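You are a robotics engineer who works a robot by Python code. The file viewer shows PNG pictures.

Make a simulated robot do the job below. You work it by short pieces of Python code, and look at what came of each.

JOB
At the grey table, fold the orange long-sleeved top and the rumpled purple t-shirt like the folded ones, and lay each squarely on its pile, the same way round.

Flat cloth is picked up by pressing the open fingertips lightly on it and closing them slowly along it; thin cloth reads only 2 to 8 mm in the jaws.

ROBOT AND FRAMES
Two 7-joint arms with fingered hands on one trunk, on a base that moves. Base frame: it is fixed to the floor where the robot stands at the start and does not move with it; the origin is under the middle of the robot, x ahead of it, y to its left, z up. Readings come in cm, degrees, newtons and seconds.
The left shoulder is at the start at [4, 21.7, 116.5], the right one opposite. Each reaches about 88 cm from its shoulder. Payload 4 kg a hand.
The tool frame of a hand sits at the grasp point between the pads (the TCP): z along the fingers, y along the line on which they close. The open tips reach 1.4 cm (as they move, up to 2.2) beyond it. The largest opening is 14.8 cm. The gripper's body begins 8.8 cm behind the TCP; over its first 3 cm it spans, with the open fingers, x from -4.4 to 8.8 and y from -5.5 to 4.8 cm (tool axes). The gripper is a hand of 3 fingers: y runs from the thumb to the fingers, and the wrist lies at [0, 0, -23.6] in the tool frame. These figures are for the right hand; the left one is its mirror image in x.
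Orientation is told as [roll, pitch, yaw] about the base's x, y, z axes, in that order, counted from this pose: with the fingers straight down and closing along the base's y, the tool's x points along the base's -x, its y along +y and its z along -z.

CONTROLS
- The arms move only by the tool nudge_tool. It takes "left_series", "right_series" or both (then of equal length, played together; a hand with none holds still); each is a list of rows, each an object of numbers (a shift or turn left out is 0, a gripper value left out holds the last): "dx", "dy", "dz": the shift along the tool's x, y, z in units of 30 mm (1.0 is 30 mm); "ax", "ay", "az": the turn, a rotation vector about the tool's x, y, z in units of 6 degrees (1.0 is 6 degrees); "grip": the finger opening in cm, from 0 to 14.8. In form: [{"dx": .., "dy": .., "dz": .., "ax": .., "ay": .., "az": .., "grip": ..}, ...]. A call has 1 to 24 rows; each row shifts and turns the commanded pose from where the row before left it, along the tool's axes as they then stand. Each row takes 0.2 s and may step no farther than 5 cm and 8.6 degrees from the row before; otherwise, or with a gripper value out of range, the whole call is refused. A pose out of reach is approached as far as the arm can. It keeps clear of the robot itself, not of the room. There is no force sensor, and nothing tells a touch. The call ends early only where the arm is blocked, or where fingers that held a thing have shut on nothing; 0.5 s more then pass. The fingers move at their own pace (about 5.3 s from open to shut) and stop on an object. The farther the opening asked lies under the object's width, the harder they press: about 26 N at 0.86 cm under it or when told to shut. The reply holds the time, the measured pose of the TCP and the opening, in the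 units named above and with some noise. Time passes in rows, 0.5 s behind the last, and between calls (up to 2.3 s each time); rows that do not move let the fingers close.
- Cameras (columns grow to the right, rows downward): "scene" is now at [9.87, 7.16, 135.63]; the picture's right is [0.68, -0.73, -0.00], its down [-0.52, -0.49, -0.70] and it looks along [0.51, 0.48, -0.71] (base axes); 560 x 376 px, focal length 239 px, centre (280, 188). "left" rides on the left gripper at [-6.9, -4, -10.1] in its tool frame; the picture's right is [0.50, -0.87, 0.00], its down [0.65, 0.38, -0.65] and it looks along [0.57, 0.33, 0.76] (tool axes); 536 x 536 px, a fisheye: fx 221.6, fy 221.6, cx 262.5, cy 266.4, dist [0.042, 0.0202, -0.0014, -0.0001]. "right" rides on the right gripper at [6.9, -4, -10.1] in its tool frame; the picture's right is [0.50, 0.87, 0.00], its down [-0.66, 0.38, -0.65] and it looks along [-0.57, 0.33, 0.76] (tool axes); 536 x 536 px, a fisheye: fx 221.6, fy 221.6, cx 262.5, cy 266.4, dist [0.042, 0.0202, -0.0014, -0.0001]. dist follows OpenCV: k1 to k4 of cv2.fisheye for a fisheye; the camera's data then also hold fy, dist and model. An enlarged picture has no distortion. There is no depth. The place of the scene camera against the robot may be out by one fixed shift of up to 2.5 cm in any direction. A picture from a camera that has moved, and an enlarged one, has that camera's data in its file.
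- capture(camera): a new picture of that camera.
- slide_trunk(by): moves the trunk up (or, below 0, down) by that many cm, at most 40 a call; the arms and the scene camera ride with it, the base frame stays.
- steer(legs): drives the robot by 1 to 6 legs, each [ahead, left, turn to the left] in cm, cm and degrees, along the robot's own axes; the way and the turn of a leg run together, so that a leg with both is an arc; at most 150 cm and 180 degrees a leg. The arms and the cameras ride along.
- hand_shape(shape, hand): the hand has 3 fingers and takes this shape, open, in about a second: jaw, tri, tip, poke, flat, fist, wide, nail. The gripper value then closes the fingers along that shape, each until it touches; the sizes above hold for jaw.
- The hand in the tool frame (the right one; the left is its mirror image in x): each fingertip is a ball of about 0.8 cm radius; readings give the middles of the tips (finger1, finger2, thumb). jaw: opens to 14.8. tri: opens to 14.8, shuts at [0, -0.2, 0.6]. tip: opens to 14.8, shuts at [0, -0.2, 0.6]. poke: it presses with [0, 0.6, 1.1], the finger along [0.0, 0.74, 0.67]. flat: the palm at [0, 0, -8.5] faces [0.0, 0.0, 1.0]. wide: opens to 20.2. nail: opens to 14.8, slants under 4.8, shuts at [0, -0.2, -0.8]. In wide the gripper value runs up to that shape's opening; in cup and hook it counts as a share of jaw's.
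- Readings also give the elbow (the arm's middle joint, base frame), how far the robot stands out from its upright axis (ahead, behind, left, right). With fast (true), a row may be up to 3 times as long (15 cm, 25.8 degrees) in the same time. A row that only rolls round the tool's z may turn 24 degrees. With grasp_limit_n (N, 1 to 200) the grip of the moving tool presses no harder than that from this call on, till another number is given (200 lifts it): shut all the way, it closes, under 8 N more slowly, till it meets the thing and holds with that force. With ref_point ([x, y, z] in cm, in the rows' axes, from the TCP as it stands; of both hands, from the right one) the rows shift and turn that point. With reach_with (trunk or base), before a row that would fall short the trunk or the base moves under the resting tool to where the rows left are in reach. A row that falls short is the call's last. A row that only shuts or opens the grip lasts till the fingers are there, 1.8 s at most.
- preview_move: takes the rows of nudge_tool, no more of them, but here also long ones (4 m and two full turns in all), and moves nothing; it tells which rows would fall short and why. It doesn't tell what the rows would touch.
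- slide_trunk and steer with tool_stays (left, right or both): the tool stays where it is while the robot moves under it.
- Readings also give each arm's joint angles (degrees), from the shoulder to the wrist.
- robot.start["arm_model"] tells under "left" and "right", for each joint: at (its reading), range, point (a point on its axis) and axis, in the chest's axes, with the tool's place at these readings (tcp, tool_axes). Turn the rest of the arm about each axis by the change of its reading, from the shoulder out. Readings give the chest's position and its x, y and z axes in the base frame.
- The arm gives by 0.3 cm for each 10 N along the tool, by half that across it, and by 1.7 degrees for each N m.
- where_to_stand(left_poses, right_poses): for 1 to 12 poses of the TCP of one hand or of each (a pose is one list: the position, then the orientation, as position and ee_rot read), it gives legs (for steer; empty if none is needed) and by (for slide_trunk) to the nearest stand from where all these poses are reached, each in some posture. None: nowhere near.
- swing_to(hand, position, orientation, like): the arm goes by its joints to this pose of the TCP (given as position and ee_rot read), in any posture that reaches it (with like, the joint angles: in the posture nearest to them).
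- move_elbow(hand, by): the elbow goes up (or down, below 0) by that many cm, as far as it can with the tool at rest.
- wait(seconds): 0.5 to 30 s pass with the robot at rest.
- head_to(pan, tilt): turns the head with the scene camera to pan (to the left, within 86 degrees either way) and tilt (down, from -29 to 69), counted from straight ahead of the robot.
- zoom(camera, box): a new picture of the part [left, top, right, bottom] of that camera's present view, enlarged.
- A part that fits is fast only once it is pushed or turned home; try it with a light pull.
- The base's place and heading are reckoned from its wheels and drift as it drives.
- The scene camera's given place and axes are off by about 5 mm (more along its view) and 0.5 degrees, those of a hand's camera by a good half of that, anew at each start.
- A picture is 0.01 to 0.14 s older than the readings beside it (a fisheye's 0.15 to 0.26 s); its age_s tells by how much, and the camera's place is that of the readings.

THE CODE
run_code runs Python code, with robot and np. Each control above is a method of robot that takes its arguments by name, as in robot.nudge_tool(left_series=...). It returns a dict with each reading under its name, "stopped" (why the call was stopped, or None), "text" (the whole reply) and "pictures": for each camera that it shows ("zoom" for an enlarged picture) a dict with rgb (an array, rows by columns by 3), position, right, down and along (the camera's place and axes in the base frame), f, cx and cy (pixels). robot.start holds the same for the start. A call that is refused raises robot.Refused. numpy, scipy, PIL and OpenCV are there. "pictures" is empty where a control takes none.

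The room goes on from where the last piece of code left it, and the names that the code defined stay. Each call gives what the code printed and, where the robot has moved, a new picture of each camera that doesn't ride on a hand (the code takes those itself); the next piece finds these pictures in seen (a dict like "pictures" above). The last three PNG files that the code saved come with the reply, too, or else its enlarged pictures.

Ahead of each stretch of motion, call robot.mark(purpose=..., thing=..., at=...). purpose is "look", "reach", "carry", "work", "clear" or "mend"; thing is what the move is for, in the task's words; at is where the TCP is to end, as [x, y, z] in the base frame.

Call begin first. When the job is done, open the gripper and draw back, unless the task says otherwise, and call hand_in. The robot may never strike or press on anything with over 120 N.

Request:
begin()

```text
The code runs in /workdir/runs/start0.
time_s: 0.0
left_position: [31.05, 40.74, 106.06]
left_ee_rot: [-0.1, 0.0, 0.1]
left_width: 14.78
left_shape: jaw
left_fingertips: [[-7.1, 4.03, 0.59], [7.04, 4.1, 0.57], [-0.01, -8.15, 0.64]]
left_joint angles: [1.2, 114.2, 8.6, 126.3, -95.9, 100.1, -84.4]
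left_elbow: [6.7, 54.8, 131.9]
right_position: [38.34, 0.71, 108.7]
right_ee_rot: [0.0, 0.1, -0.2]
right_width: 14.78
right_shape: jaw
right_fingertips: [[7.0, 4.06, 0.62], [-7.18, 4.14, 0.62], [-0.02, -8.21, 0.62]]
right_joint angles: [102.5, 12.1, -74.2, 107.2, -119.5, 130.0, 142.2]
right_elbow: [39.29, -26.5, 125.1]
trunk travel left (down, up): [-33.5, 17.1]
robot x, y, heading: [-0.32, 0.17, -0.3]
stands out: [47.0, 28.0, 63.0, 32.0]
chest position: [0.4, 0.21, 116.37]
chest axes: [[1.0, 0.0, -0.0035], [0.0, 1.0, -0.0018], [0.0035, 0.0018, 1.0]]
head pan, tilt: [43.1, 45.3]
at 0 s; pictures: scene
```

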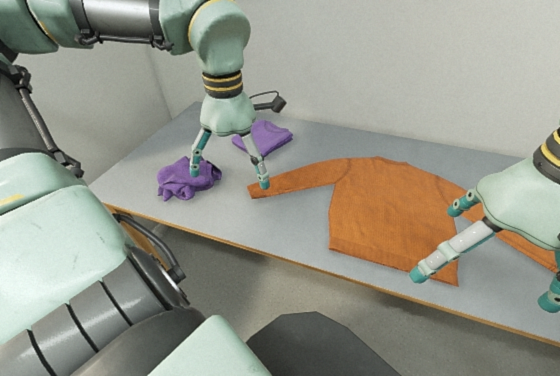

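```python
import numpy as np, cv2, json
from PIL import Image
print(robot.start.keys())
for k,v in robot.start.items():
    if k not in ('pictures','text'): print(k, v)
p=robot.start['pictures']['scene']
print({k:v for k,v in p.items() if k!='rgb'})
def save(p,name,scale=1):
    im=Image.fromarray(np.asarray(p['rgb']).astype(np.uint8))
    if scale!=1: im=im.resize((int(im.width*scale),int(im.height*scale)),Image.LANCZOS)
    im.save(name)
L=robot.capture(camera='left'); R=robot.capture(camera='right')
print(L['text'])
save(L['pictures']['left'],'l.png',1.5); save(R['pictures']['right'],'r.png',1.5); save(p,'s.png',2)
print({k:v for k,v in L['pictures']['left'].items() if k!='rgb'})
```

```text
dict_keys(['stopped', 'text', 'time_s', 'left_position', 'left_ee_rot', 'left_width', 'left_shape', 'left_fingertips', 'left_joint angles', 'left_elbow', 'right_position', 'right_ee_rot', 'right_width', 'right_shape', 'right_fingertips', 'right_joint angles', 'right_elbow', 'trunk travel left (down, up)', 'robot x, y, heading', 'stands out', 'chest position', 'chest axes', 'head pan, tilt', 'pictures', 'arm_model'])
stopped None
time_s 0.0
left_position [31.05, 40.74, 106.06]
left_ee_rot [-0.1, 0.0, 0.1]
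left_width 14.78
left_shape jaw
left_fingertips [[-7.1, 4.03, 0.59], [7.04, 4.1, 0.57], [-0.01, -8.15, 0.64]]
left_joint angles [1.2, 114.2, 8.6, 126.3, -95.9, 100.1, -84.4]
left_elbow [6.7, 54.8, 131.9]
right_position [38.34, 0.71, 108.7]
right_ee_rot [0.0, 0.1, -0.2]
right_width 14.78
right_shape jaw
right_fingertips [[7.0, 4.06, 0.62], [-7.18, 4.14, 0.62], [-0.02, -8.21, 0.62]]
right_joint angles [102.5, 12.1, -74.2, 107.2, -119.5, 130.0, 142.2]
right_elbow [39.29, -26.5, 125.1]
trunk travel left (down, up) [-33.5, 17.1]
robot x, y, heading [-0.32, 0.17, -0.3]
stands out [47.0, 28.0, 63.0, 32.0]
chest position [0.4, 0.21, 116.37]
chest axes [[1.0, 0.0, -0.0035], [0.0, 1.0, -0.0018], [0.0035, 0.0018, 1.0]]
head pan, tilt [43.1, 45.3]
arm_model {'left': {'at': [1.15, 114.15, 8.58, 126.3, -95.86, 100.1, -84.37], 'range': [[-66.0, 170.0], [-23.0, 147.0], [-147.0, 147.0], [2.0, 144.0], [-164.0, 164.0], [-164.0, 164.0], [-172.0, 172.0]], 'point': [[3.6, 14.43, 0.12], [3.6, 21.44, 0.13], [3.49, 31.43, 4.63], [6.21, 54.56, 15.61], [15.05, 51.42, 15.87], [30.15, 40.29, 13.7], [30.19, 40.31, 8.2]], 'axis': [[0.0, -1.0, -0.0018], [0.9997, 0.0, 0.0235], [0.0096, -0.9117, -0.4107], [0.1703, 0.4062, -0.8978], [-0.7998, 0.5892, 0.1149], [0.0808, 0.8605, 0.5031], [-0.0068, -0.0027, 1.0]], 'slides': [False, False, False, False, False, False, False], 'tcp': [30.31, 40.36, -9.87], 'tool_axes': [[-1.0, -0.0009, -0.0068], [-0.0009, 1.0, 0.0027], [0.0068, 0.0027, -1.0]]}, 'right': {'at': [102.51, 12.05, -74.17, 107.21, -119.47, 129.98, 142.2], 'range': [[-66.0, 170.0], [-23.0, 147.0], [-147.0, 147.0], [2.0, 144.0], [-164.0, 164.0], [-164.0, 164.0], [-172.0, 172.0]], 'point': [[3.6, -14.85, 0.07], [3.6, -21.87, 0.06], [14.05, -24.16, 2.41], [38.85, -26.68, 8.84], [40.35, -17.91, 11.81], [37.47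, 0.22, 16.24], [37.5, 0.24, 10.74]], 'axis': [[0.0, -1.0, -0.0018], [0.22, 0.0018, -0.9755], [0.954, -0.2092, 0.2148], [-0.2672, -0.2684, 0.9255], [-0.1524, 0.9601, 0.2345], [-0.6797, 0.5355, -0.5013], [0.0046, 0.0037, -1.0]], 'slides': [False, False, False, False, False, False, False], 'tcp': [37.58, 0.31, -7.32], 'tool_axes': [[-1.0, 0.0042, -0.0046], [0.0041, 1.0, 0.0038], [0.0046, 0.0037, -1.0]]}}
{'position': array([  9.87,   7.16, 135.63]), 'right': array([ 0.683 , -0.7304, -0.001 ]), 'down': array([-0.5213, -0.4864, -0.7012]), 'along': array([ 0.5116,  0.4794, -0.713 ]), 'f': 239.4, 'cx': 280.0, 'cy': 188.0, 'age_s': 0.084}
taken
{'position': array([ 37.97,  36.77, 116.29]), 'right': array([-0.4994, -0.8664,  0.002 ]), 'down': array([-0.6548,  0.3791,  0.6539]), 'along': array([-0.5672,  0.3252, -0.7565]), 'f': 221.6, 'cx': 262.5, 'cy': 266.4, 'fy': 221.6, 'dist': array([ 0.042 ,  0.0202, -0.0014, -0.0001]), 'model': 'fisheye', 'age_s': 0.194}
at 0 s; pictures: l.png, r.png, s.png
```

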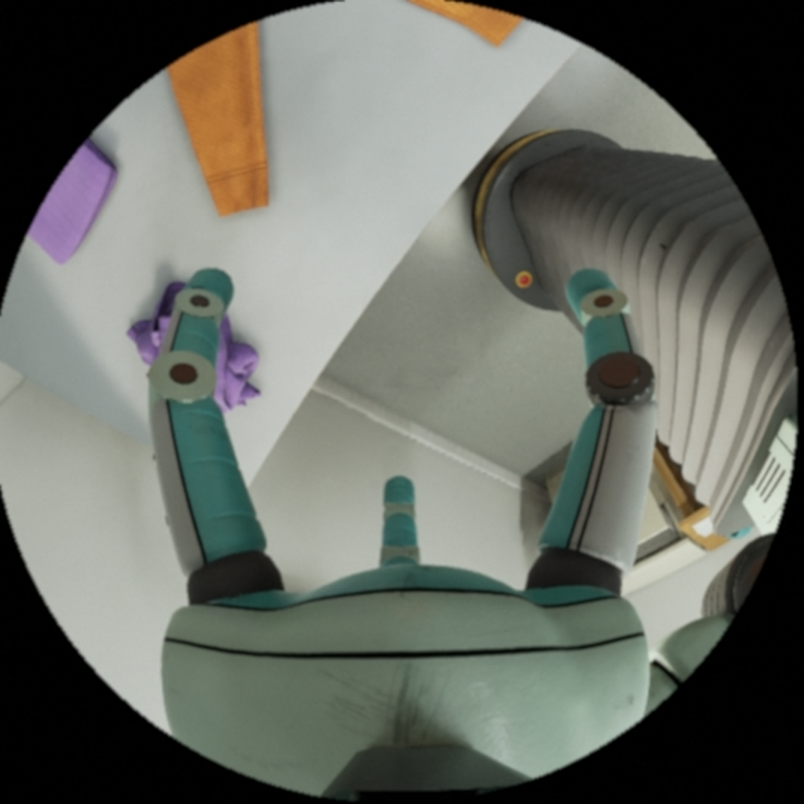

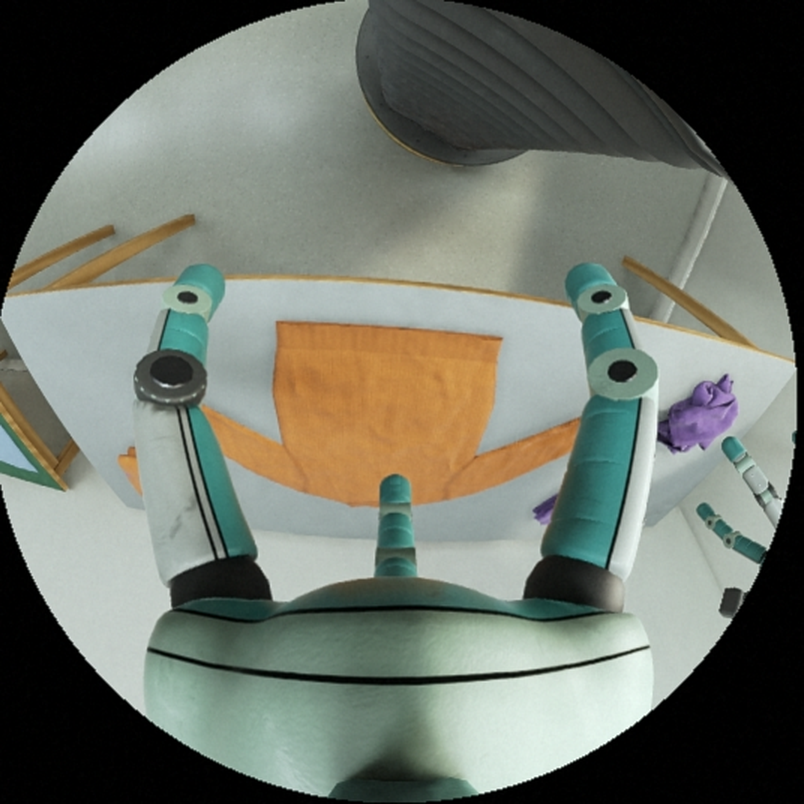

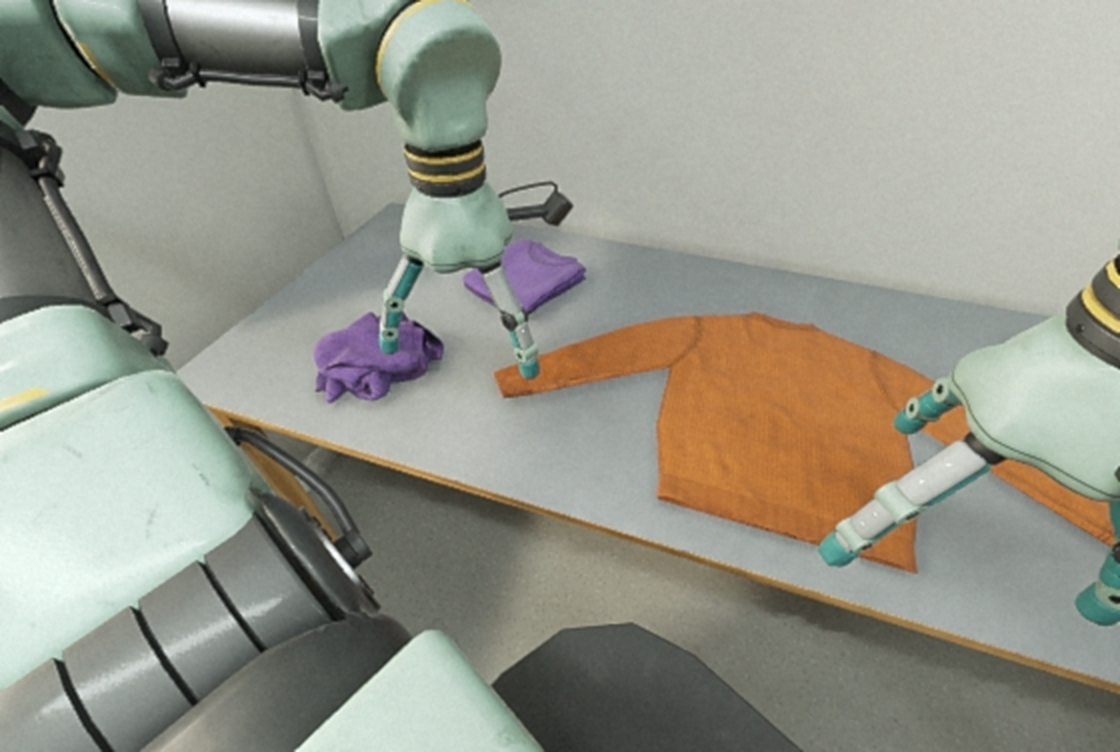

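```python
def ray(p,u,v):
    x=(u-p['cx'])/p['f']; y=(v-p['cy'])/p.get('fy',p['f'])
    if p.get('model')=='fisheye':
        td=np.hypot(x,y); k=p['dist']; t=td
        for _ in range(20):
            f=t*(1+k[0]*t**2+k[1]*t**4+k[2]*t**6+k[3]*t**8)-td
            t-=f/(1+3*k[0]*t**2+5*k[1]*t**4+7*k[2]*t**6+9*k[3]*t**8)
        s=np.sin(t)/max(td,1e-9); d=np.array([x*s,y*s,np.cos(t)])
    else: d=np.array([x,y,1.])
    w=d[0]*np.array(p['right'])+d[1]*np.array(p['down'])+d[2]*np.array(p['along'])
    return np.array(p['position'],float), w/np.linalg.norm(w)
def proj(p,P):
    P=np.asarray(P,float); D=P-np.array(p['position'])
    x=D@np.array(p['right']); y=D@np.array(p['down']); z=D@np.array(p['along'])
    if p.get('model')=='fisheye':
        r=np.hypot(x,y); t=np.arctan2(r,z); k=p['dist']
        td=t*(1+k[0]*t**2+k[1]*t**4+k[2]*t**6+k[3]*t**8)
        s=td/np.maximum(r,1e-9); s=np.where(t>1.6,1e3,s)
        return p['cx']+p['f']*x*s, p['cy']+p['fy']*y*s
    z=np.where(z<1e-3,1e-3,z)
    return p['cx']+p['f']*x/z, p['cy']+p['f']*y/z
def tri(*obs):
    A=np.zeros((3,3)); b=np.zeros(3); rs=[]
    for p,u,v in obs:
        o,d=ray(p,u,v); M=np.eye(3)-np.outer(d,d); A+=M; b+=M@o; rs.append((o,M))
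    X=np.linalg.solve(A,b)
    return X.round(2),[round(float(np.linalg.norm(M@(X-o))),2) for o,M in rs]
def onz(p,u,v,z):
    o,d=ray(p,u,v); return o+d*(z-o[2])/d[2]
S0=p; L0=L['pictures']['left']; R0=R['pictures']['right']
print(tri((S0,329,249),(R0,502/1.5,337/1.5)))
print(tri((S0,458.5,286),(R0,277/1.5,321/1.5)))
print(tri((S0,329,249),(R0,502/1.5,337/1.5),(L0,499/1.5,45/1.5)))
print(tri((S0,247.5,186),(L0,221/1.5,215/1.5)))
print(tri((S0,252.5,198.5),(L0,269/1.5,205/1.5)))
```

```text
(array([42.78, 20.35, 79.9 ]), [0.51, 0.51])
(array([56.88, -7.7 , 78.05]), [0.59, 0.59])
(array([43.61, 21.32, 77.89]), [0.81, 0.6, 0.33])
(array([44.2 , 55.73, 77.77]), [0.86, 0.86])
(array([41.56, 50.39, 77.46]), [0.88, 0.88])
at 0 s; pictures: none, as the robot has not moved
```

```python
def ortho(p,z,x0,x1,y0,y1,s=5,T=None):
    # picture: up = +x, left = +y
    W=int((y1-y0)*s); H=int((x1-x0)*s)
    xs=x1-(np.arange(H)+.5)/s; ys=y1-(np.arange(W)+.5)/s
    X,Y=np.meshgrid(xs,ys,indexing='ij')
    P=np.stack([X,Y,np.full_like(X,z)],-1)
    if T is not None: P=T(P)
    u,v=proj(p,P)
    return cv2.remap(np.asarray(p['rgb']).astype(np.uint8),u.astype(np.float32),v.astype(np.float32),cv2.INTER_CUBIC)
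def grid(im,x0,x1,y0,y1,s,step=10):
    im=im.copy(); ov=im.copy()
    for x in np.arange(np.ceil(x0/step)*step,x1,step):
        r=int(round((x1-x)*s)); cv2.line(ov,(0,r),(im.shape[1],r),(0,255,255),1)
    for y in np.arange(np.ceil(y0/step)*step,y1,step):
        c=int(round((y1-y)*s)); cv2.line(ov,(c,0),(c,im.shape[0]),(0,255,255),1)
    im=cv2.addWeighted(im,.7,ov,.3,0)
    for x in np.arange(np.ceil(x0/step)*step,x1,step):
        r=int(round((x1-x)*s)); cv2.putText(im,'%g'%x,(2,r-2),0,.42,(255,0,0),1,cv2.LINE_AA)
    for y in np.arange(np.ceil(y0/step)*step,y1,step):
        c=int(round((y1-y)*s)); cv2.putText(im,'%g'%y,(c+2,12),0,.42,(255,0,0),1,cv2.LINE_AA)
    return im
def osave(p,name,z,x0,x1,y0,y1,s=5,step=10,T=None):
    Image.fromarray(grid(ortho(p,z,x0,x1,y0,y1,s,T),x0,x1,y0,y1,s,step)).save(name)
osave(S0,'a.png',77.5,0,150,-100,130,4.5)
osave(R0,'b.png',77.5,0,150,-100,130,4.5)
Z1=robot.zoom(camera='scene',box=[215,105,305,170])['pictures']['zoom']
robot.mark(purpose='look',thing='piles on the grey table',at=robot.start['right_position'])
r=robot.head_to(pan=-15,tilt=40)
print(r['text'])
save(Z1,'c.png')
```

```text
time_s: 1.7
left_position: [31.1, 40.75, 106.05]
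left_ee_rot: [-0.1, 0.1, 0.1]
left_width: 14.78
left_shape: jaw
left_fingertips: [[-7.1, 4.03, 0.59], [7.04, 4.1, 0.57], [-0.01, -8.15, 0.64]]
left_joint angles: [1.0, 114.2, 8.6, 126.2, -95.8, 100.1, -84.5]
left_elbow: [6.7, 54.8, 131.9]
right_position: [38.32, 0.69, 108.68]
right_ee_rot: [-0.1, 0.2, -0.2]
right_width: 14.78
right_shape: jaw
right_fingertips: [[7.0, 4.06, 0.62], [-7.18, 4.14, 0.62], [-0.02, -8.21, 0.62]]
right_joint angles: [102.5, 12.0, -74.2, 107.2, -119.4, 130.0, 142.2]
right_elbow: [39.3, -26.4, 125.1]
trunk travel left (down, up): [-33.5, 17.1]
robot x, y, heading: [-0.32, 0.17, -0.3]
stands out: [47.0, 28.0, 63.0, 32.0]
chest position: [0.41, 0.21, 116.37]
chest axes: [[1.0, 0.0, -0.0035], [0.0, 1.0, -0.0018], [0.0035, 0.0018, 1.0]]
head pan, tilt: [-14.9, 40.0]
at 2 s; pictures: scene, a.png, b.png, c.png
```

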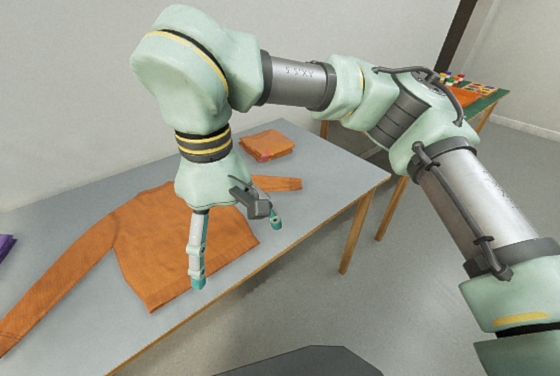

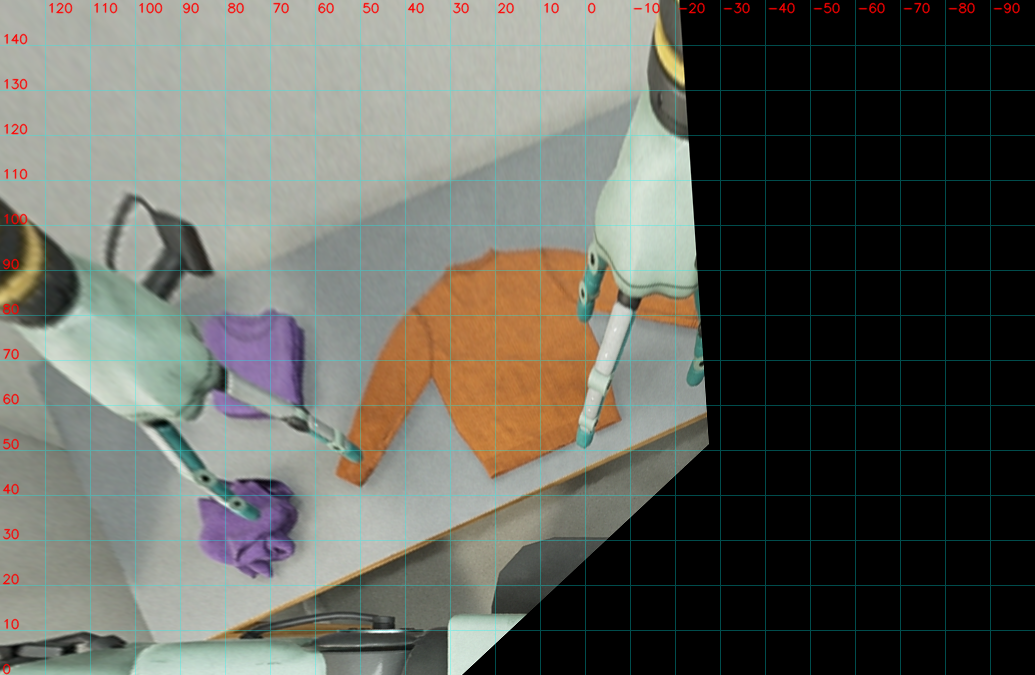

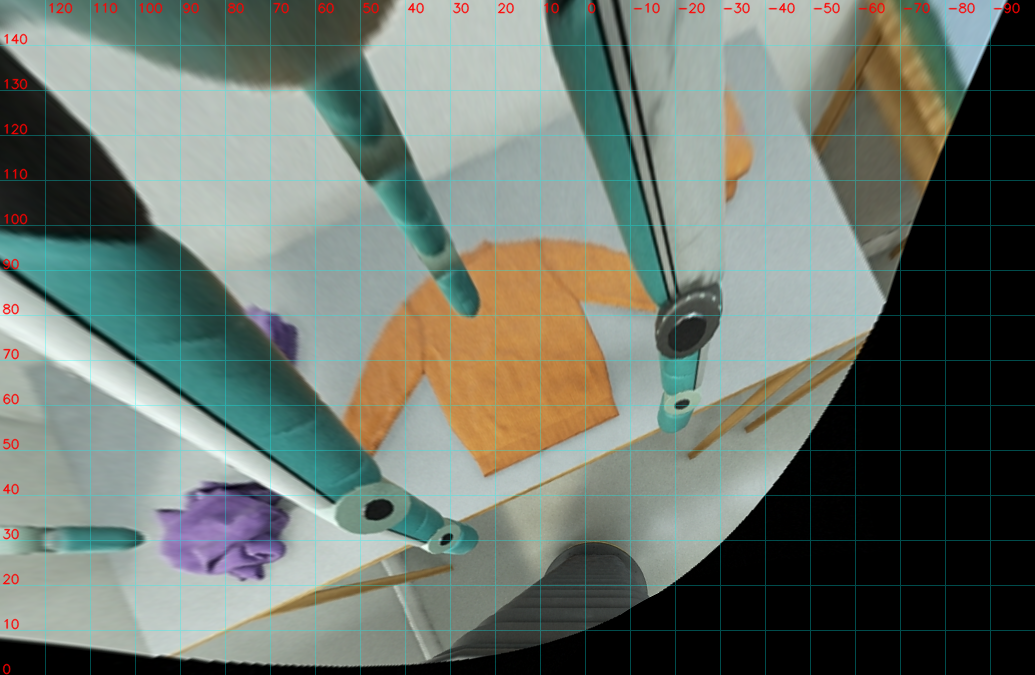

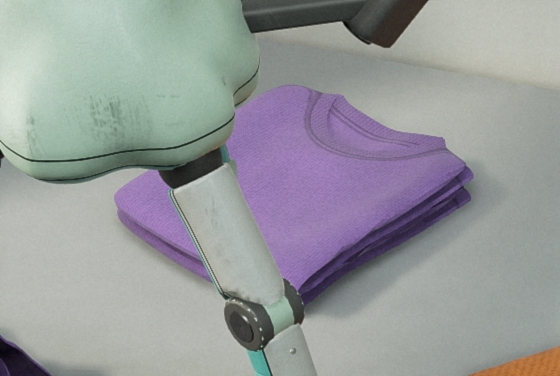

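```python
S1=seen['scene']
Z2=robot.zoom(camera='scene',box=[225,115,315,175])['pictures']['zoom']
save(Z2,'c.png',2)
osave(S1,'a.png',77.5,0,160,-100,130,4.5)
osave(Z2,'b.png',81,95,145,-50,0,16,5)
```

```text
at 2 s; pictures: c.png, a.png, b.png
```

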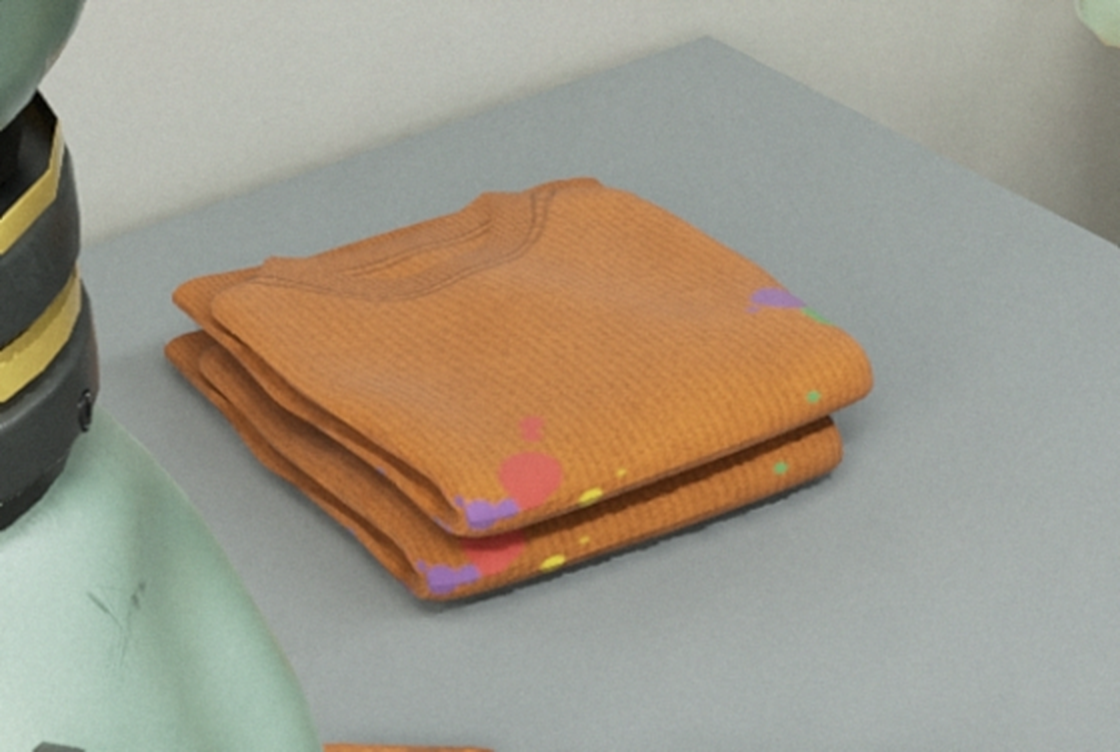

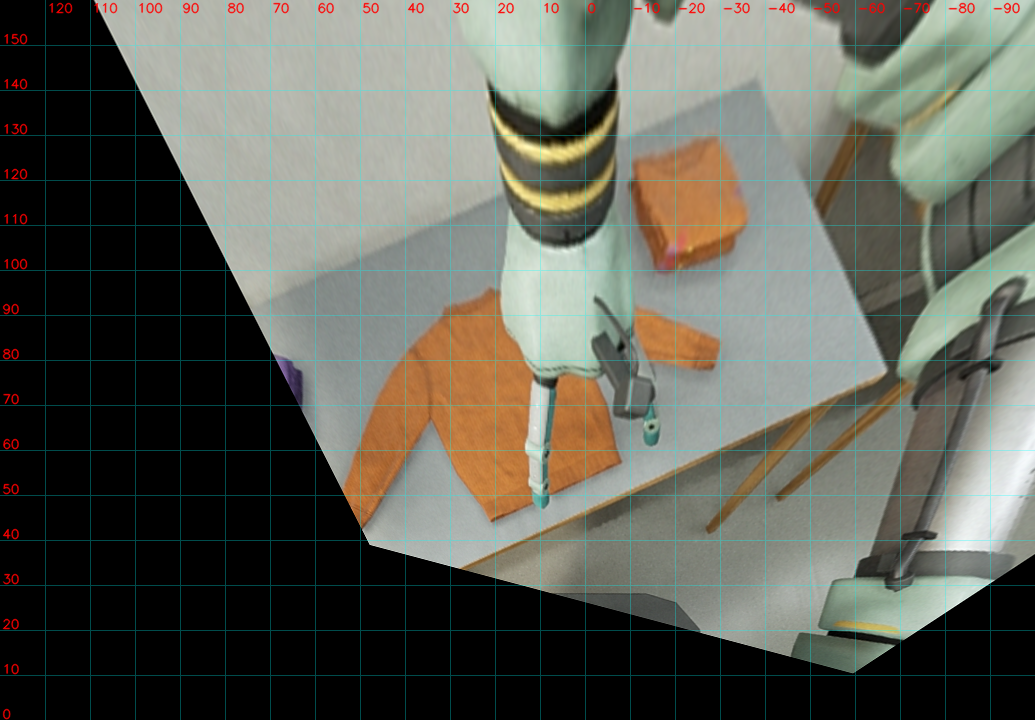

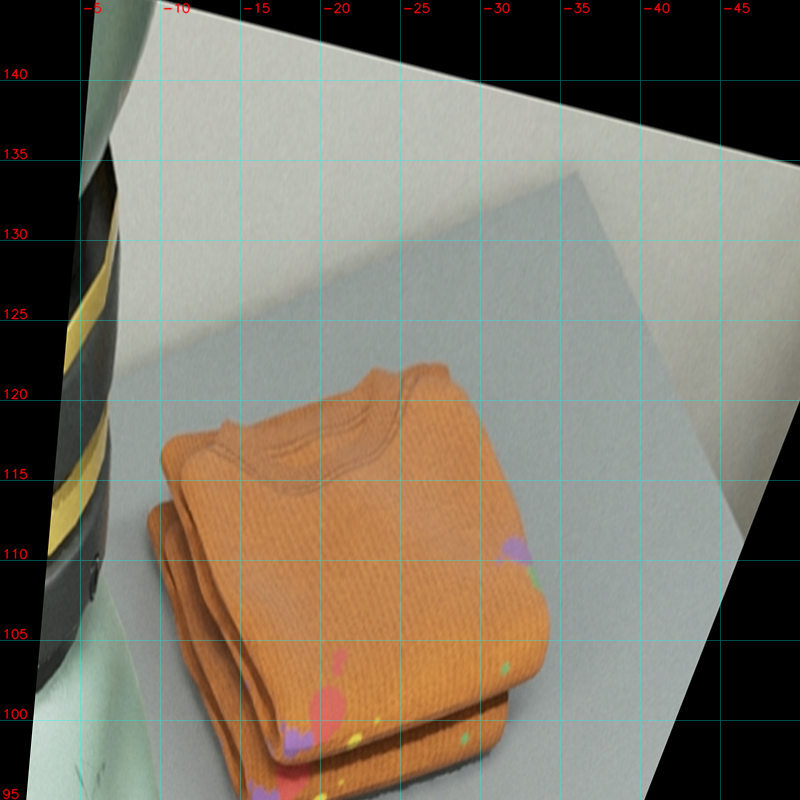

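```python
ims=[]
for P in (L0,R0):
    im=cv2.resize(np.asarray(P['rgb']).astype(np.uint8),None,fx=1.6,fy=1.6,interpolation=cv2.INTER_CUBIC)
    for z,c in ((77.5,(255,0,0)),(55,(255,255,0)),(30,(0,255,0))):
        for rad in (10,15,20):
            a=np.linspace(0,2*np.pi,90)
            u,v=proj(P,np.stack([rad*np.cos(a),rad*np.sin(a),np.full_like(a,z)],-1))
            for uu,vv in zip(u,v): 
                if abs(uu)<2000: cv2.circle(im,(int(uu*1.6),int(vv*1.6)),1,c,-1)
    ims.append(im)
Image.fromarray(ims[0]).save('a.png'); Image.fromarray(ims[1]).save('b.png')
for uv in [(391,177),(130,358),(282,118),(250,274)]:
    print(onz(S1,*uv,77.5).round(1))
for uv in [(106,204),(559,340),(196,102),(330,272)]:
    print(onz(S0,*uv,77.5).round(1))
```

```text
[ 75.6 -65.9  77.5]
[35.4 23.5 77.5]
[141.3 -38.1  77.5]
[47.8 -3.7 77.5]
[ 8.4 82.  77.5]
[ 58.8 -27.   77.5]
[ 67.8 122.   77.5]
[38.4 16.6 77.5]
at 2 s; pictures: a.png, b.png
```

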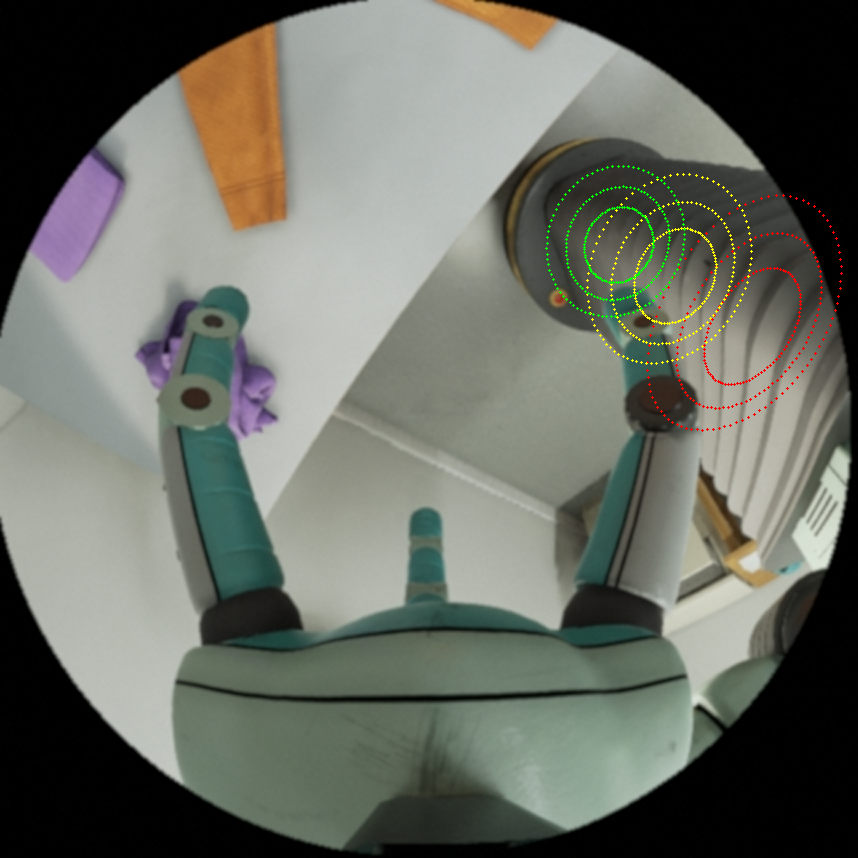

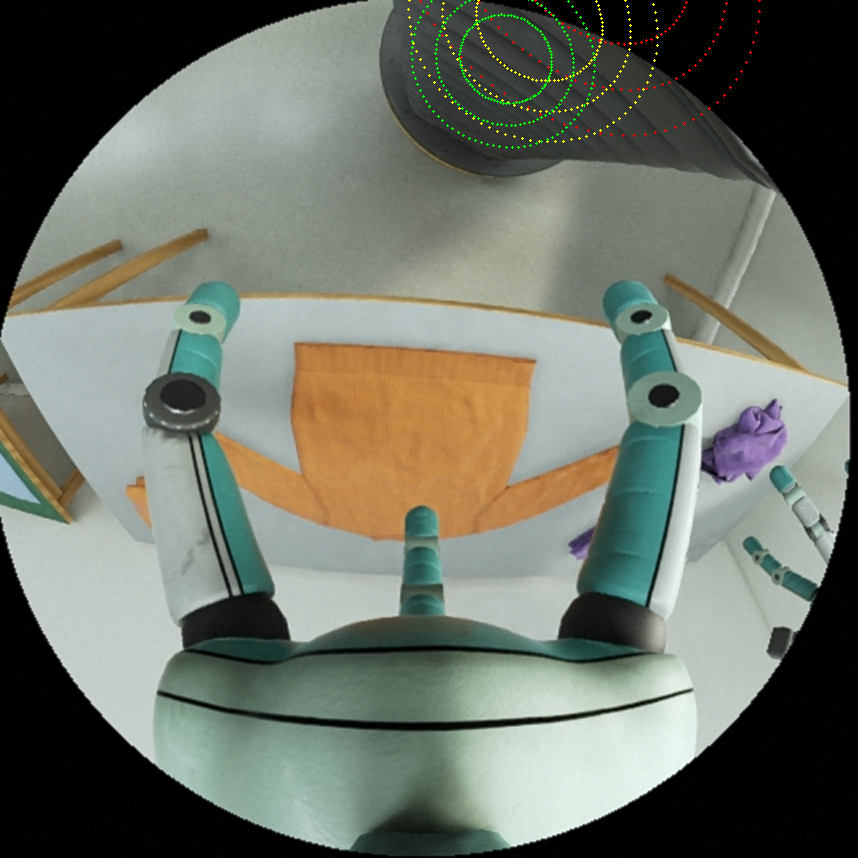

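```python
for nm,P,pts in (('R',R0,[(560,158),(640,165),(700,171),(760,185),(394,5),(392,40)]),('L',L0,[(680,160),(750,168),(560,240),(590,300),(705,470),(750,555)])):
    for u,v in pts:
        o,d=ray(P,u/1.6,v/1.6); n=np.array([-d[1],d[0]]); n/=np.linalg.norm(n); h=n@(o[:2]-np.array([-.3,.17]))
        if h<0: n=-n;h=-h
        t=-(o[:2]@d[:2])/(d[:2]@d[:2])
        print(nm,u,v,'normal',np.degrees(np.arctan2(n[1],n[0])).round(1),'support',h.round(1),'z at closest',(o[2]+t*d[2]).round(0))
for z in (80,85,90,95,100):
    print(z,[onz(S0,u,v,z)[:2].round(1).tolist() for u,v in [(247,343),(268,320),(288,314),(316,311),(345,323),(400,376)]])
    print(z,[onz(S1,u,v,z)[:2].round(1).tolist() for u,v in [(222,372),(309,345),(345,347),(362,358),(380,376)]])
E=np.array([[75.6,-65.9],[35.4,23.5],[47.8,-3.7],[8.4,82.],[58.8,-27.],[38.4,16.6]])
k=np.polyfit(E[:,1],E[:,0],1); print(k,np.degrees(np.arctan(-k[0])))
```

```text
R 560 158 normal 38.1 support 22.9 z at closest 59.0
R 640 165 normal 37.0 support 23.3 z at closest 83.0
R 700 171 normal 37.3 support 23.1 z at closest 92.0
R 760 185 normal 36.8 support 23.3 z at closest 99.0
R 394 5 normal -52.3 support 22.1 z at closest 64.0
R 392 40 normal -49.2 support 23.3 z at closest 54.0
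L 680 160 normal -20.8 support 22.8 z at closest 51.0
L 750 168 normal -20.5 support 23.0 z at closest 69.0
L 560 240 normal 126.2 support 6.9 z at closest -5.0
L 590 300 normal 116.7 support 15.5 z at closest 37.0
L 705 470 normal 112.3 support 19.4 z at closest 91.0
L 750 555 normal 111.5 support 20.1 z at closest 104.0
80 [[13.7, 19.8], [19.5, 19.7], [23.2, 17.4], [27.8, 13.4], [30.1, 7.5], [29.4, -4.7]]
80 [[27.5, 4.9], [27.5, -12.8], [25.2, -19.8], [22.6, -22.2], [19.2, -24.0]]
85 [[13.3, 18.7], [18.6, 18.6], [22.0, 16.5], [26.2, 12.8], [28.3, 7.5], [27.7, -3.6]]
85 [[26.2, 4.3], [26.2, -11.9], [24.1, -18.3], [21.8, -20.4], [18.6, -22.1]]
90 [[13.0, 17.5], [17.8, 17.4], [20.8, 15.6], [24.6, 12.2], [26.5, 7.4], [25.9, -2.5]]
90 [[24.9, 3.6], [24.9, -11.0], [23.0, -16.7], [20.9, -18.7], [18.0, -20.2]]
95 [[12.7, 16.4], [16.9, 16.3], [19.6, 14.6], [23.0, 11.7], [24.6, 7.4], [24.2, -1.5]]
95 [[23.6, 3.0], [23.6, -10.0], [21.9, -15.2], [20.0, -17.0], [17.5, -18.3]]
100 [[12.3, 15.3], [16.0, 15.2], [18.4, 13.7], [21.4, 11.1], [22.8, 7.4], [22.4, -0.4]]
100 [[22.3, 2.3], [22.3, -9.1], [20.8, -13.7], [19.2, -15.2], [16.9, -16.4]]
[-0.45590946 46.00428187] 24.508691131723356
at 2 s; pictures: none, as the robot has not moved
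```

```python
from scipy.spatial.transform import Rotation as Ro, Slerp
from scipy.optimize import least_squares
TH=np.radians(24.5)
def Rz(a): return Ro.from_euler('z',a).as_matrix()
def t2b(P): return np.asarray(P,float)@Rz(TH).T
def b2t(P): return np.asarray(P,float)@Rz(TH)
# table edge from the two hand cameras for several heights
for z in (76,77,78):
    print(z,'L',[b2t(onz(L0,u/1.6,v/1.6,z))[:2].round(1).tolist() for u,v in [(618,48),(480,212),(335,405),(270,512)]],
      'R',[b2t(onz(R0,u/1.6,v/1.6,z))[:2].round(1).tolist() for u,v in [(100,305),(300,297),(500,311),(760,362)]])
osave(S0,'a.png',77,38,108,-65,45,9,5,t2b)
osave(S1,'b.png',77,38,108,-75,35,9,5,t2b)
osave(R0,'c.png',77,38,108,-65,45,9,5,t2b)
```

```text
76 L [[42.3, -5.8], [41.8, 17.7], [41.9, 49.8], [41.2, 83.2]] R [[43.8, -64.3], [43.6, -30.0], [43.5, -4.1], [43.2, 47.3]]
77 L [[42.5, -5.3], [42.0, 17.7], [42.1, 49.0], [41.4, 81.6]] R [[43.4, -63.1], [43.2, -29.6], [43.1, -4.3], [42.8, 45.8]]
78 L [[42.7, -4.7], [42.2, 17.7], [42.3, 48.2], [41.6, 80.0]] R [[43.0, -62.0], [42.8, -29.3], [42.7, -4.6], [42.4, 44.3]]
at 2 s; pictures: a.png, b.png, c.png
```

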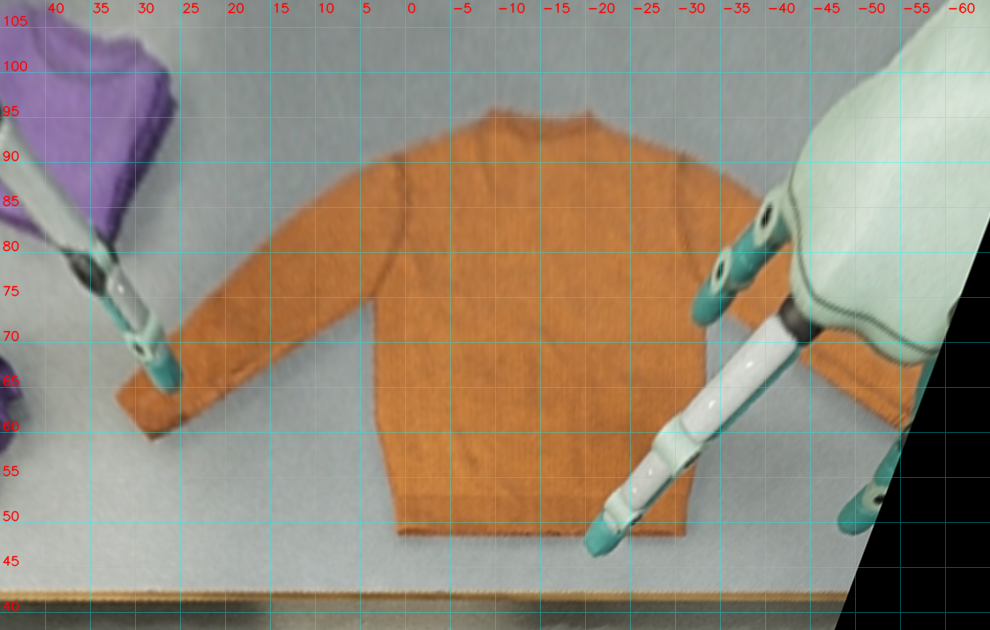

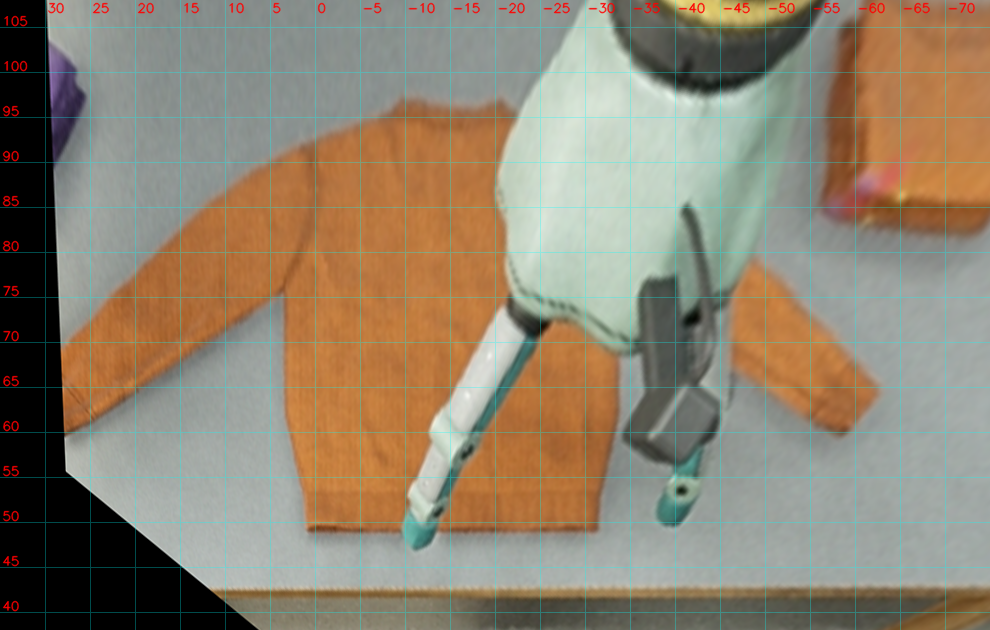

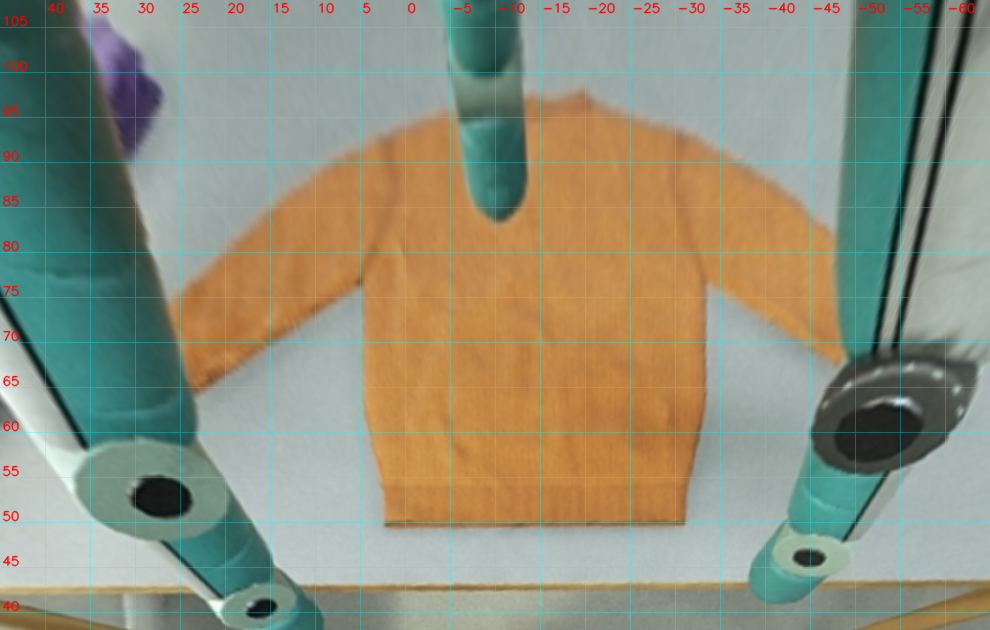

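```python
R0m=np.diag([-1.,1.,-1.])
def e2R(e): return Ro.from_euler('xyz',e,degrees=True).as_matrix()@R0m
def R2e(Rm): return Ro.from_matrix(Rm@R0m.T).as_euler('xyz',degrees=True)
ST={}
def upd(r):
    ST.update({k:v for k,v in r.items() if k not in('pictures','text')}); return r
def brief():
    for h in('left','right'):
        Rm=Rz(-TH)@e2R(ST[h+'_ee_rot'])
        print(h,'T',b2t(ST[h+'_position']).round(2),R2e(Rm).round(1),'w',ST[h+'_width'],'q',ST[h+'_joint angles'],'elb',b2t(ST[h+'_elbow']).round(0))
    x,y,hd=ST['robot x, y, heading']
    print('t',ST['time_s'],'base T',b2t([x,y,0])[:2].round(1),round(hd-np.degrees(TH),1),'chest z',ST['chest position'][2],'stopped',ST['stopped'])
def leg_to(X,Y,psi,frm=None):
    x,y,hd=frm if frm is not None else ST['robot x, y, heading']
    tg=t2b([X,Y,0]); d=Rz(-np.radians(hd))@(tg-np.array([x,y,0])); ph=np.radians(psi+np.degrees(TH)-hd)
    if abs(ph)<1e-4: return [float(d[0]),float(d[1]),0.]
    V=np.array([[np.sin(ph),-(1-np.cos(ph))],[1-np.cos(ph),np.sin(ph)]])/ph
    a=np.linalg.solve(V,d[:2]); return [float(a[0]),float(a[1]),float(np.degrees(ph))]
upd(r)
lg=leg_to(16.3,-21,-35); print(lg)
robot.mark(purpose='reach',thing='orange long-sleeved top',at=t2b([48,-42,101]).round(1).tolist())
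upd(robot.steer(legs=[lg])); brief()
upd(robot.slide_trunk(by=-7)); 
upd(robot.head_to(pan=38,tilt=45)); brief()
def cap(c): return robot.capture(camera=c)['pictures'][c]
S2=cap('scene'); L2=cap('left'); R2=cap('right')
osave(S2,'a.png',77,38,108,-70,40,9,5,t2b)
osave(L2,'b.png',77,38,108,-70,40,9,5,t2b)
osave(R2,'c.png',77,38,108,-70,40,9,5,t2b)
```

```text
[24.96619299650082, -10.232118773492315, -10.2]
left T [ 64.98  -4.91 106.04] [  0.    0.2 -34.4] w 14.78 q [0.9, 114.2, 8.7, 126.2, -95.7, 100.0, -84.4] elb [ 53.  21. 132.]
right T [ 48.31 -42.07 108.61] [  0.    0.3 -34.8] w 14.78 q [102.5, 12.1, -74.2, 107.2, -119.4, 130.0, 142.1] elb [ 34. -65. 125.]
t 4.2 base T [ 15.9 -20.6] -34.4 chest z 116.37 stopped None
left T [64.89 -4.77 99.13] [ -0.1   0.1 -34.4] w 14.78 q [0.9, 114.2, 8.6, 126.2, -95.8, 99.9, -84.3] elb [ 53.  21. 125.]
right T [ 48.23 -41.95 101.76] [ -0.1   0.2 -34.7] w 14.78 q [102.4, 12.1, -74.2, 107.2, -119.6, 130.1, 142.1] elb [ 34. -65. 118.]
t 7.3 base T [ 15.9 -20.6] -34.3 chest z 109.52 stopped None
at 7 s; pictures: scene, a.png, b.png, c.png
```

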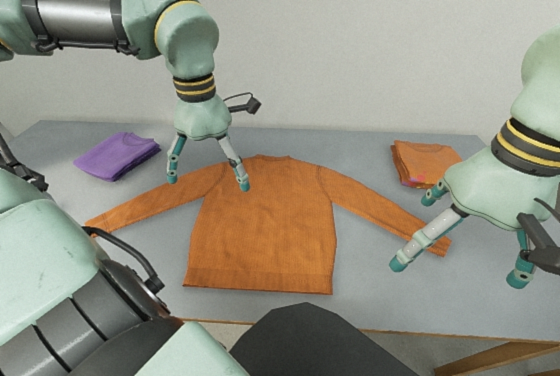

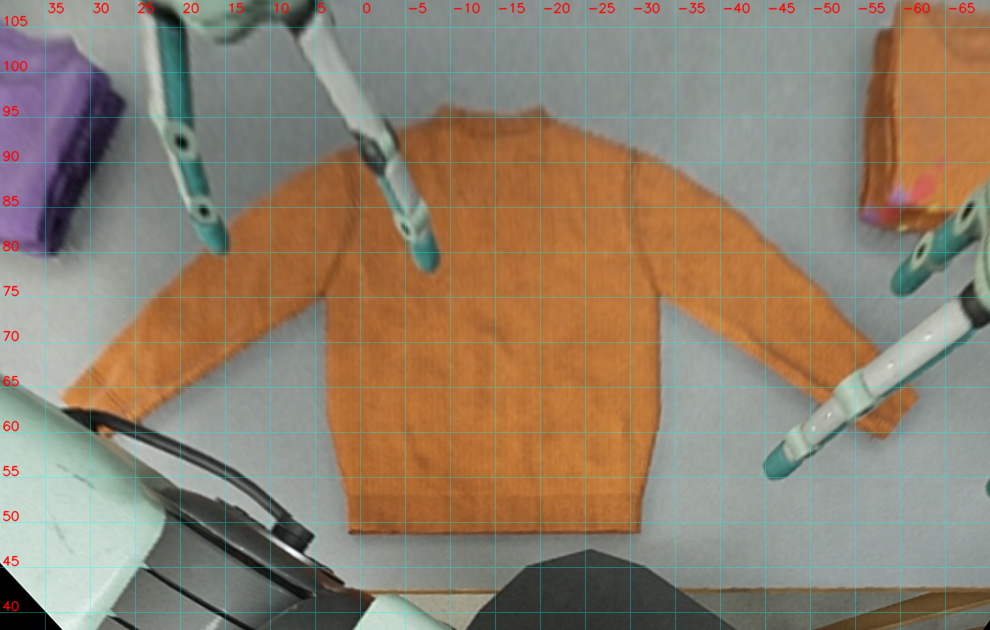

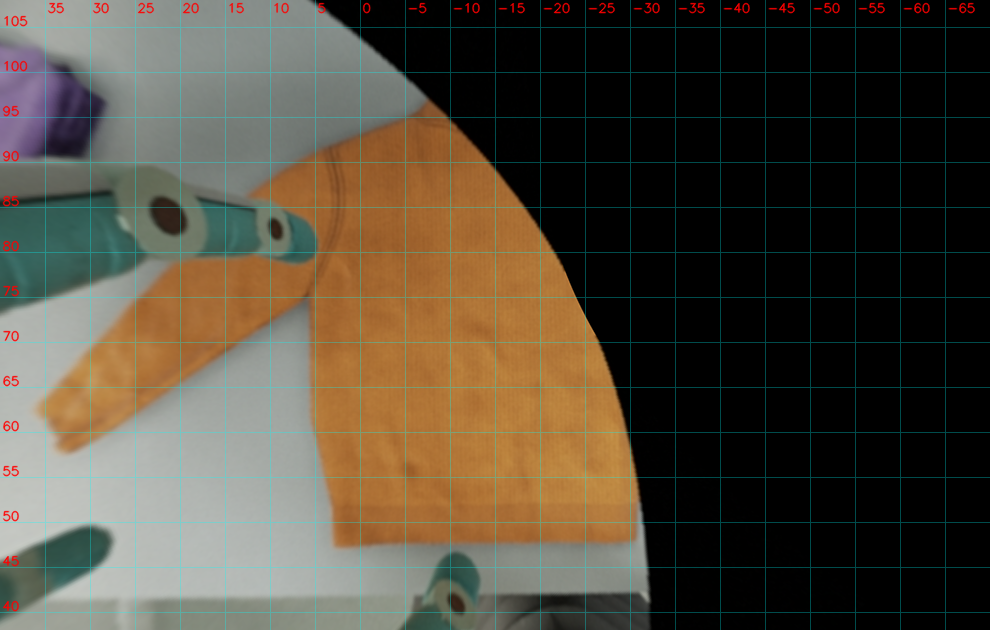

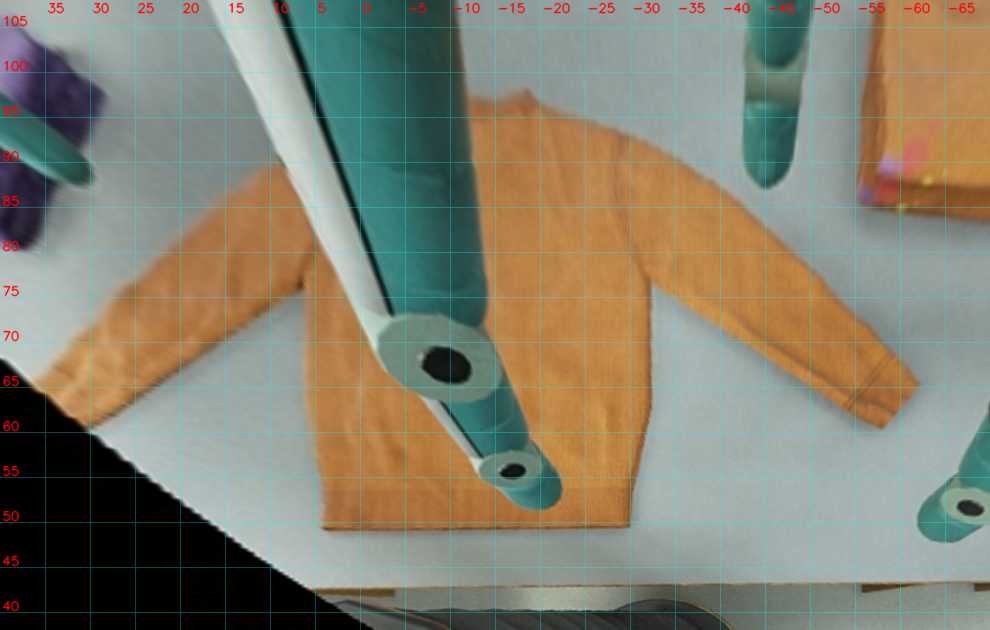

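```python
def o2px(P,c,r_,x1=108,y1=45,s=9,z=77):
    u,v=proj(P,t2b([x1-r_/s,y1-c/s,z])); return float(u),float(v)
OB=[]
def add(P,cam,grp,y1,d):
    for k,(c,r_) in d.items(): OB.append((P,cam,grp,k,*o2px(P,c,r_,y1=y1)))
add(S0,'s',0,45,dict(hL=(397,535),hR=(686,536),aL=(374,298),cLo=(117,397),cLi=(152,440),kL=(492,108),kR=(590,110)))
add(S1,'s',0,35,dict(hL=(306,532),hR=(598,532),aL=(284,291),cRo=(880,391),cRi=(843,435),kL=(404,99),kR=(502,99)))
add(R0,'r',0,45,dict(hL=(385,527),hR=(685,526),aL=(362,283),aR=(706,286),kR=(584,90)))
add(S2,'s',1,40,dict(hL=(348,534),hR=(641,533),aL=(326,295),aR=(660,296),cRo=(919,397),cRi=(884,438),kL=(442,105),kR=(543,106),cLo=(63,398)))
add(L2,'l',1,40,dict(hL=(334,547),hR=(637,542),aL=(309,291),cLo=(35,408),cLi=(66,453)))
add(R2,'r',1,40,dict(hL=(323,531),hR=(630,527),aL=(303,285),aR=(651,284),cRo=(921,383),cRi=(884,429),kR=(527,90)))
OB+= [(L0,'l',0,'hL',499/1.5,45/1.5),(L0,'l',0,'cLo',221/1.5,215/1.5),(L0,'l',0,'cLi',269/1.5,205/1.5)]
names=sorted({o[3] for o in OB})
def corr(P,rv,tc,sh=np.zeros(3)):
    A=np.stack([P['right'],P['down'],P['along']],1).astype(float)
    A2=A@Ro.from_rotvec(np.radians(rv)).as_matrix()
    Q=dict(P); Q['right'],Q['down'],Q['along']=A2.T; Q['position']=np.array(P['position'])+A@tc+sh
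    return Q
# fingertips seen by the scene camera (ball centres)
def tips(rd,h): return np.array(rd[h+'_position'])+np.array(rd[h+'_fingertips'])@e2R(rd[h+'_ee_rot']).T
ims=[]
ZT=[]
for bx in ([150,130,270,210],[370,180,560,307]):
    Zp=robot.zoom(camera='scene',box=bx)['pictures']['zoom']; ZT.append(Zp)
    im=np.asarray(Zp['rgb']).astype(np.uint8).copy()
    for h in('left','right'):
        for t in tips(ST,h):
            u,v=proj(Zp,t); d=(t-Zp['position'])@Zp['along']
            cv2.circle(im,(int(round(float(u))),int(round(float(v)))),int(Zp['f']*.8/d),(255,0,0),1); print(h,t.round(1),np.round(u,1),np.round(v,1))
    ims.append(im)
Image.fromarray(np.vstack([cv2.resize(i,None,fx=1.5,fy=1.5) for i in ims])).save('a.png')
ims=[]
for P,h in((L2,'left'),(R2,'right')):
    im=cv2.resize(np.asarray(P['rgb']).astype(np.uint8),None,fx=3,fy=3,interpolation=cv2.INTER_CUBIC)
    for t in tips(ST,h):
        u,v=proj(P,t); d=np.linalg.norm(t-P['position'])
        cv2.circle(im,(int(round(float(u+.5)*3)),int(round(float(v+.5)*3))),int(3*P['f']*.8/d),(255,0,0),1)
    ims.append(im[450:1100,250:1350])
Image.fromarray(np.vstack(ims)).save('b.png')
```

```text
left [68.7 25.3 98.5] 331.8 43.3
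left [54.8 27.8 98.6] 70.6 196.9
left [59.6 14.5 98.5] 407.6 230.5
right [ 55.1 -12.9 101.2] 1128.6 582.4
right [ 69.1 -15.4 101.1] 1274.1 287.9
right [ 59.8 -26.3 101.2] 1692.4 654.1
left [68.7 25.3 98.5] -438.9 -120.1
left [54.8 27.8 98.6] -603.9 -23.0
left [59.6 14.5 98.5] -391.0 -1.8
right [ 55.1 -12.9 101.2] 64.3 220.5
right [ 69.1 -15.4 101.1] 156.2 34.5
right [ 59.8 -26.3 101.2] 420.4 265.8
at 7 s; pictures: a.png, b.png
```

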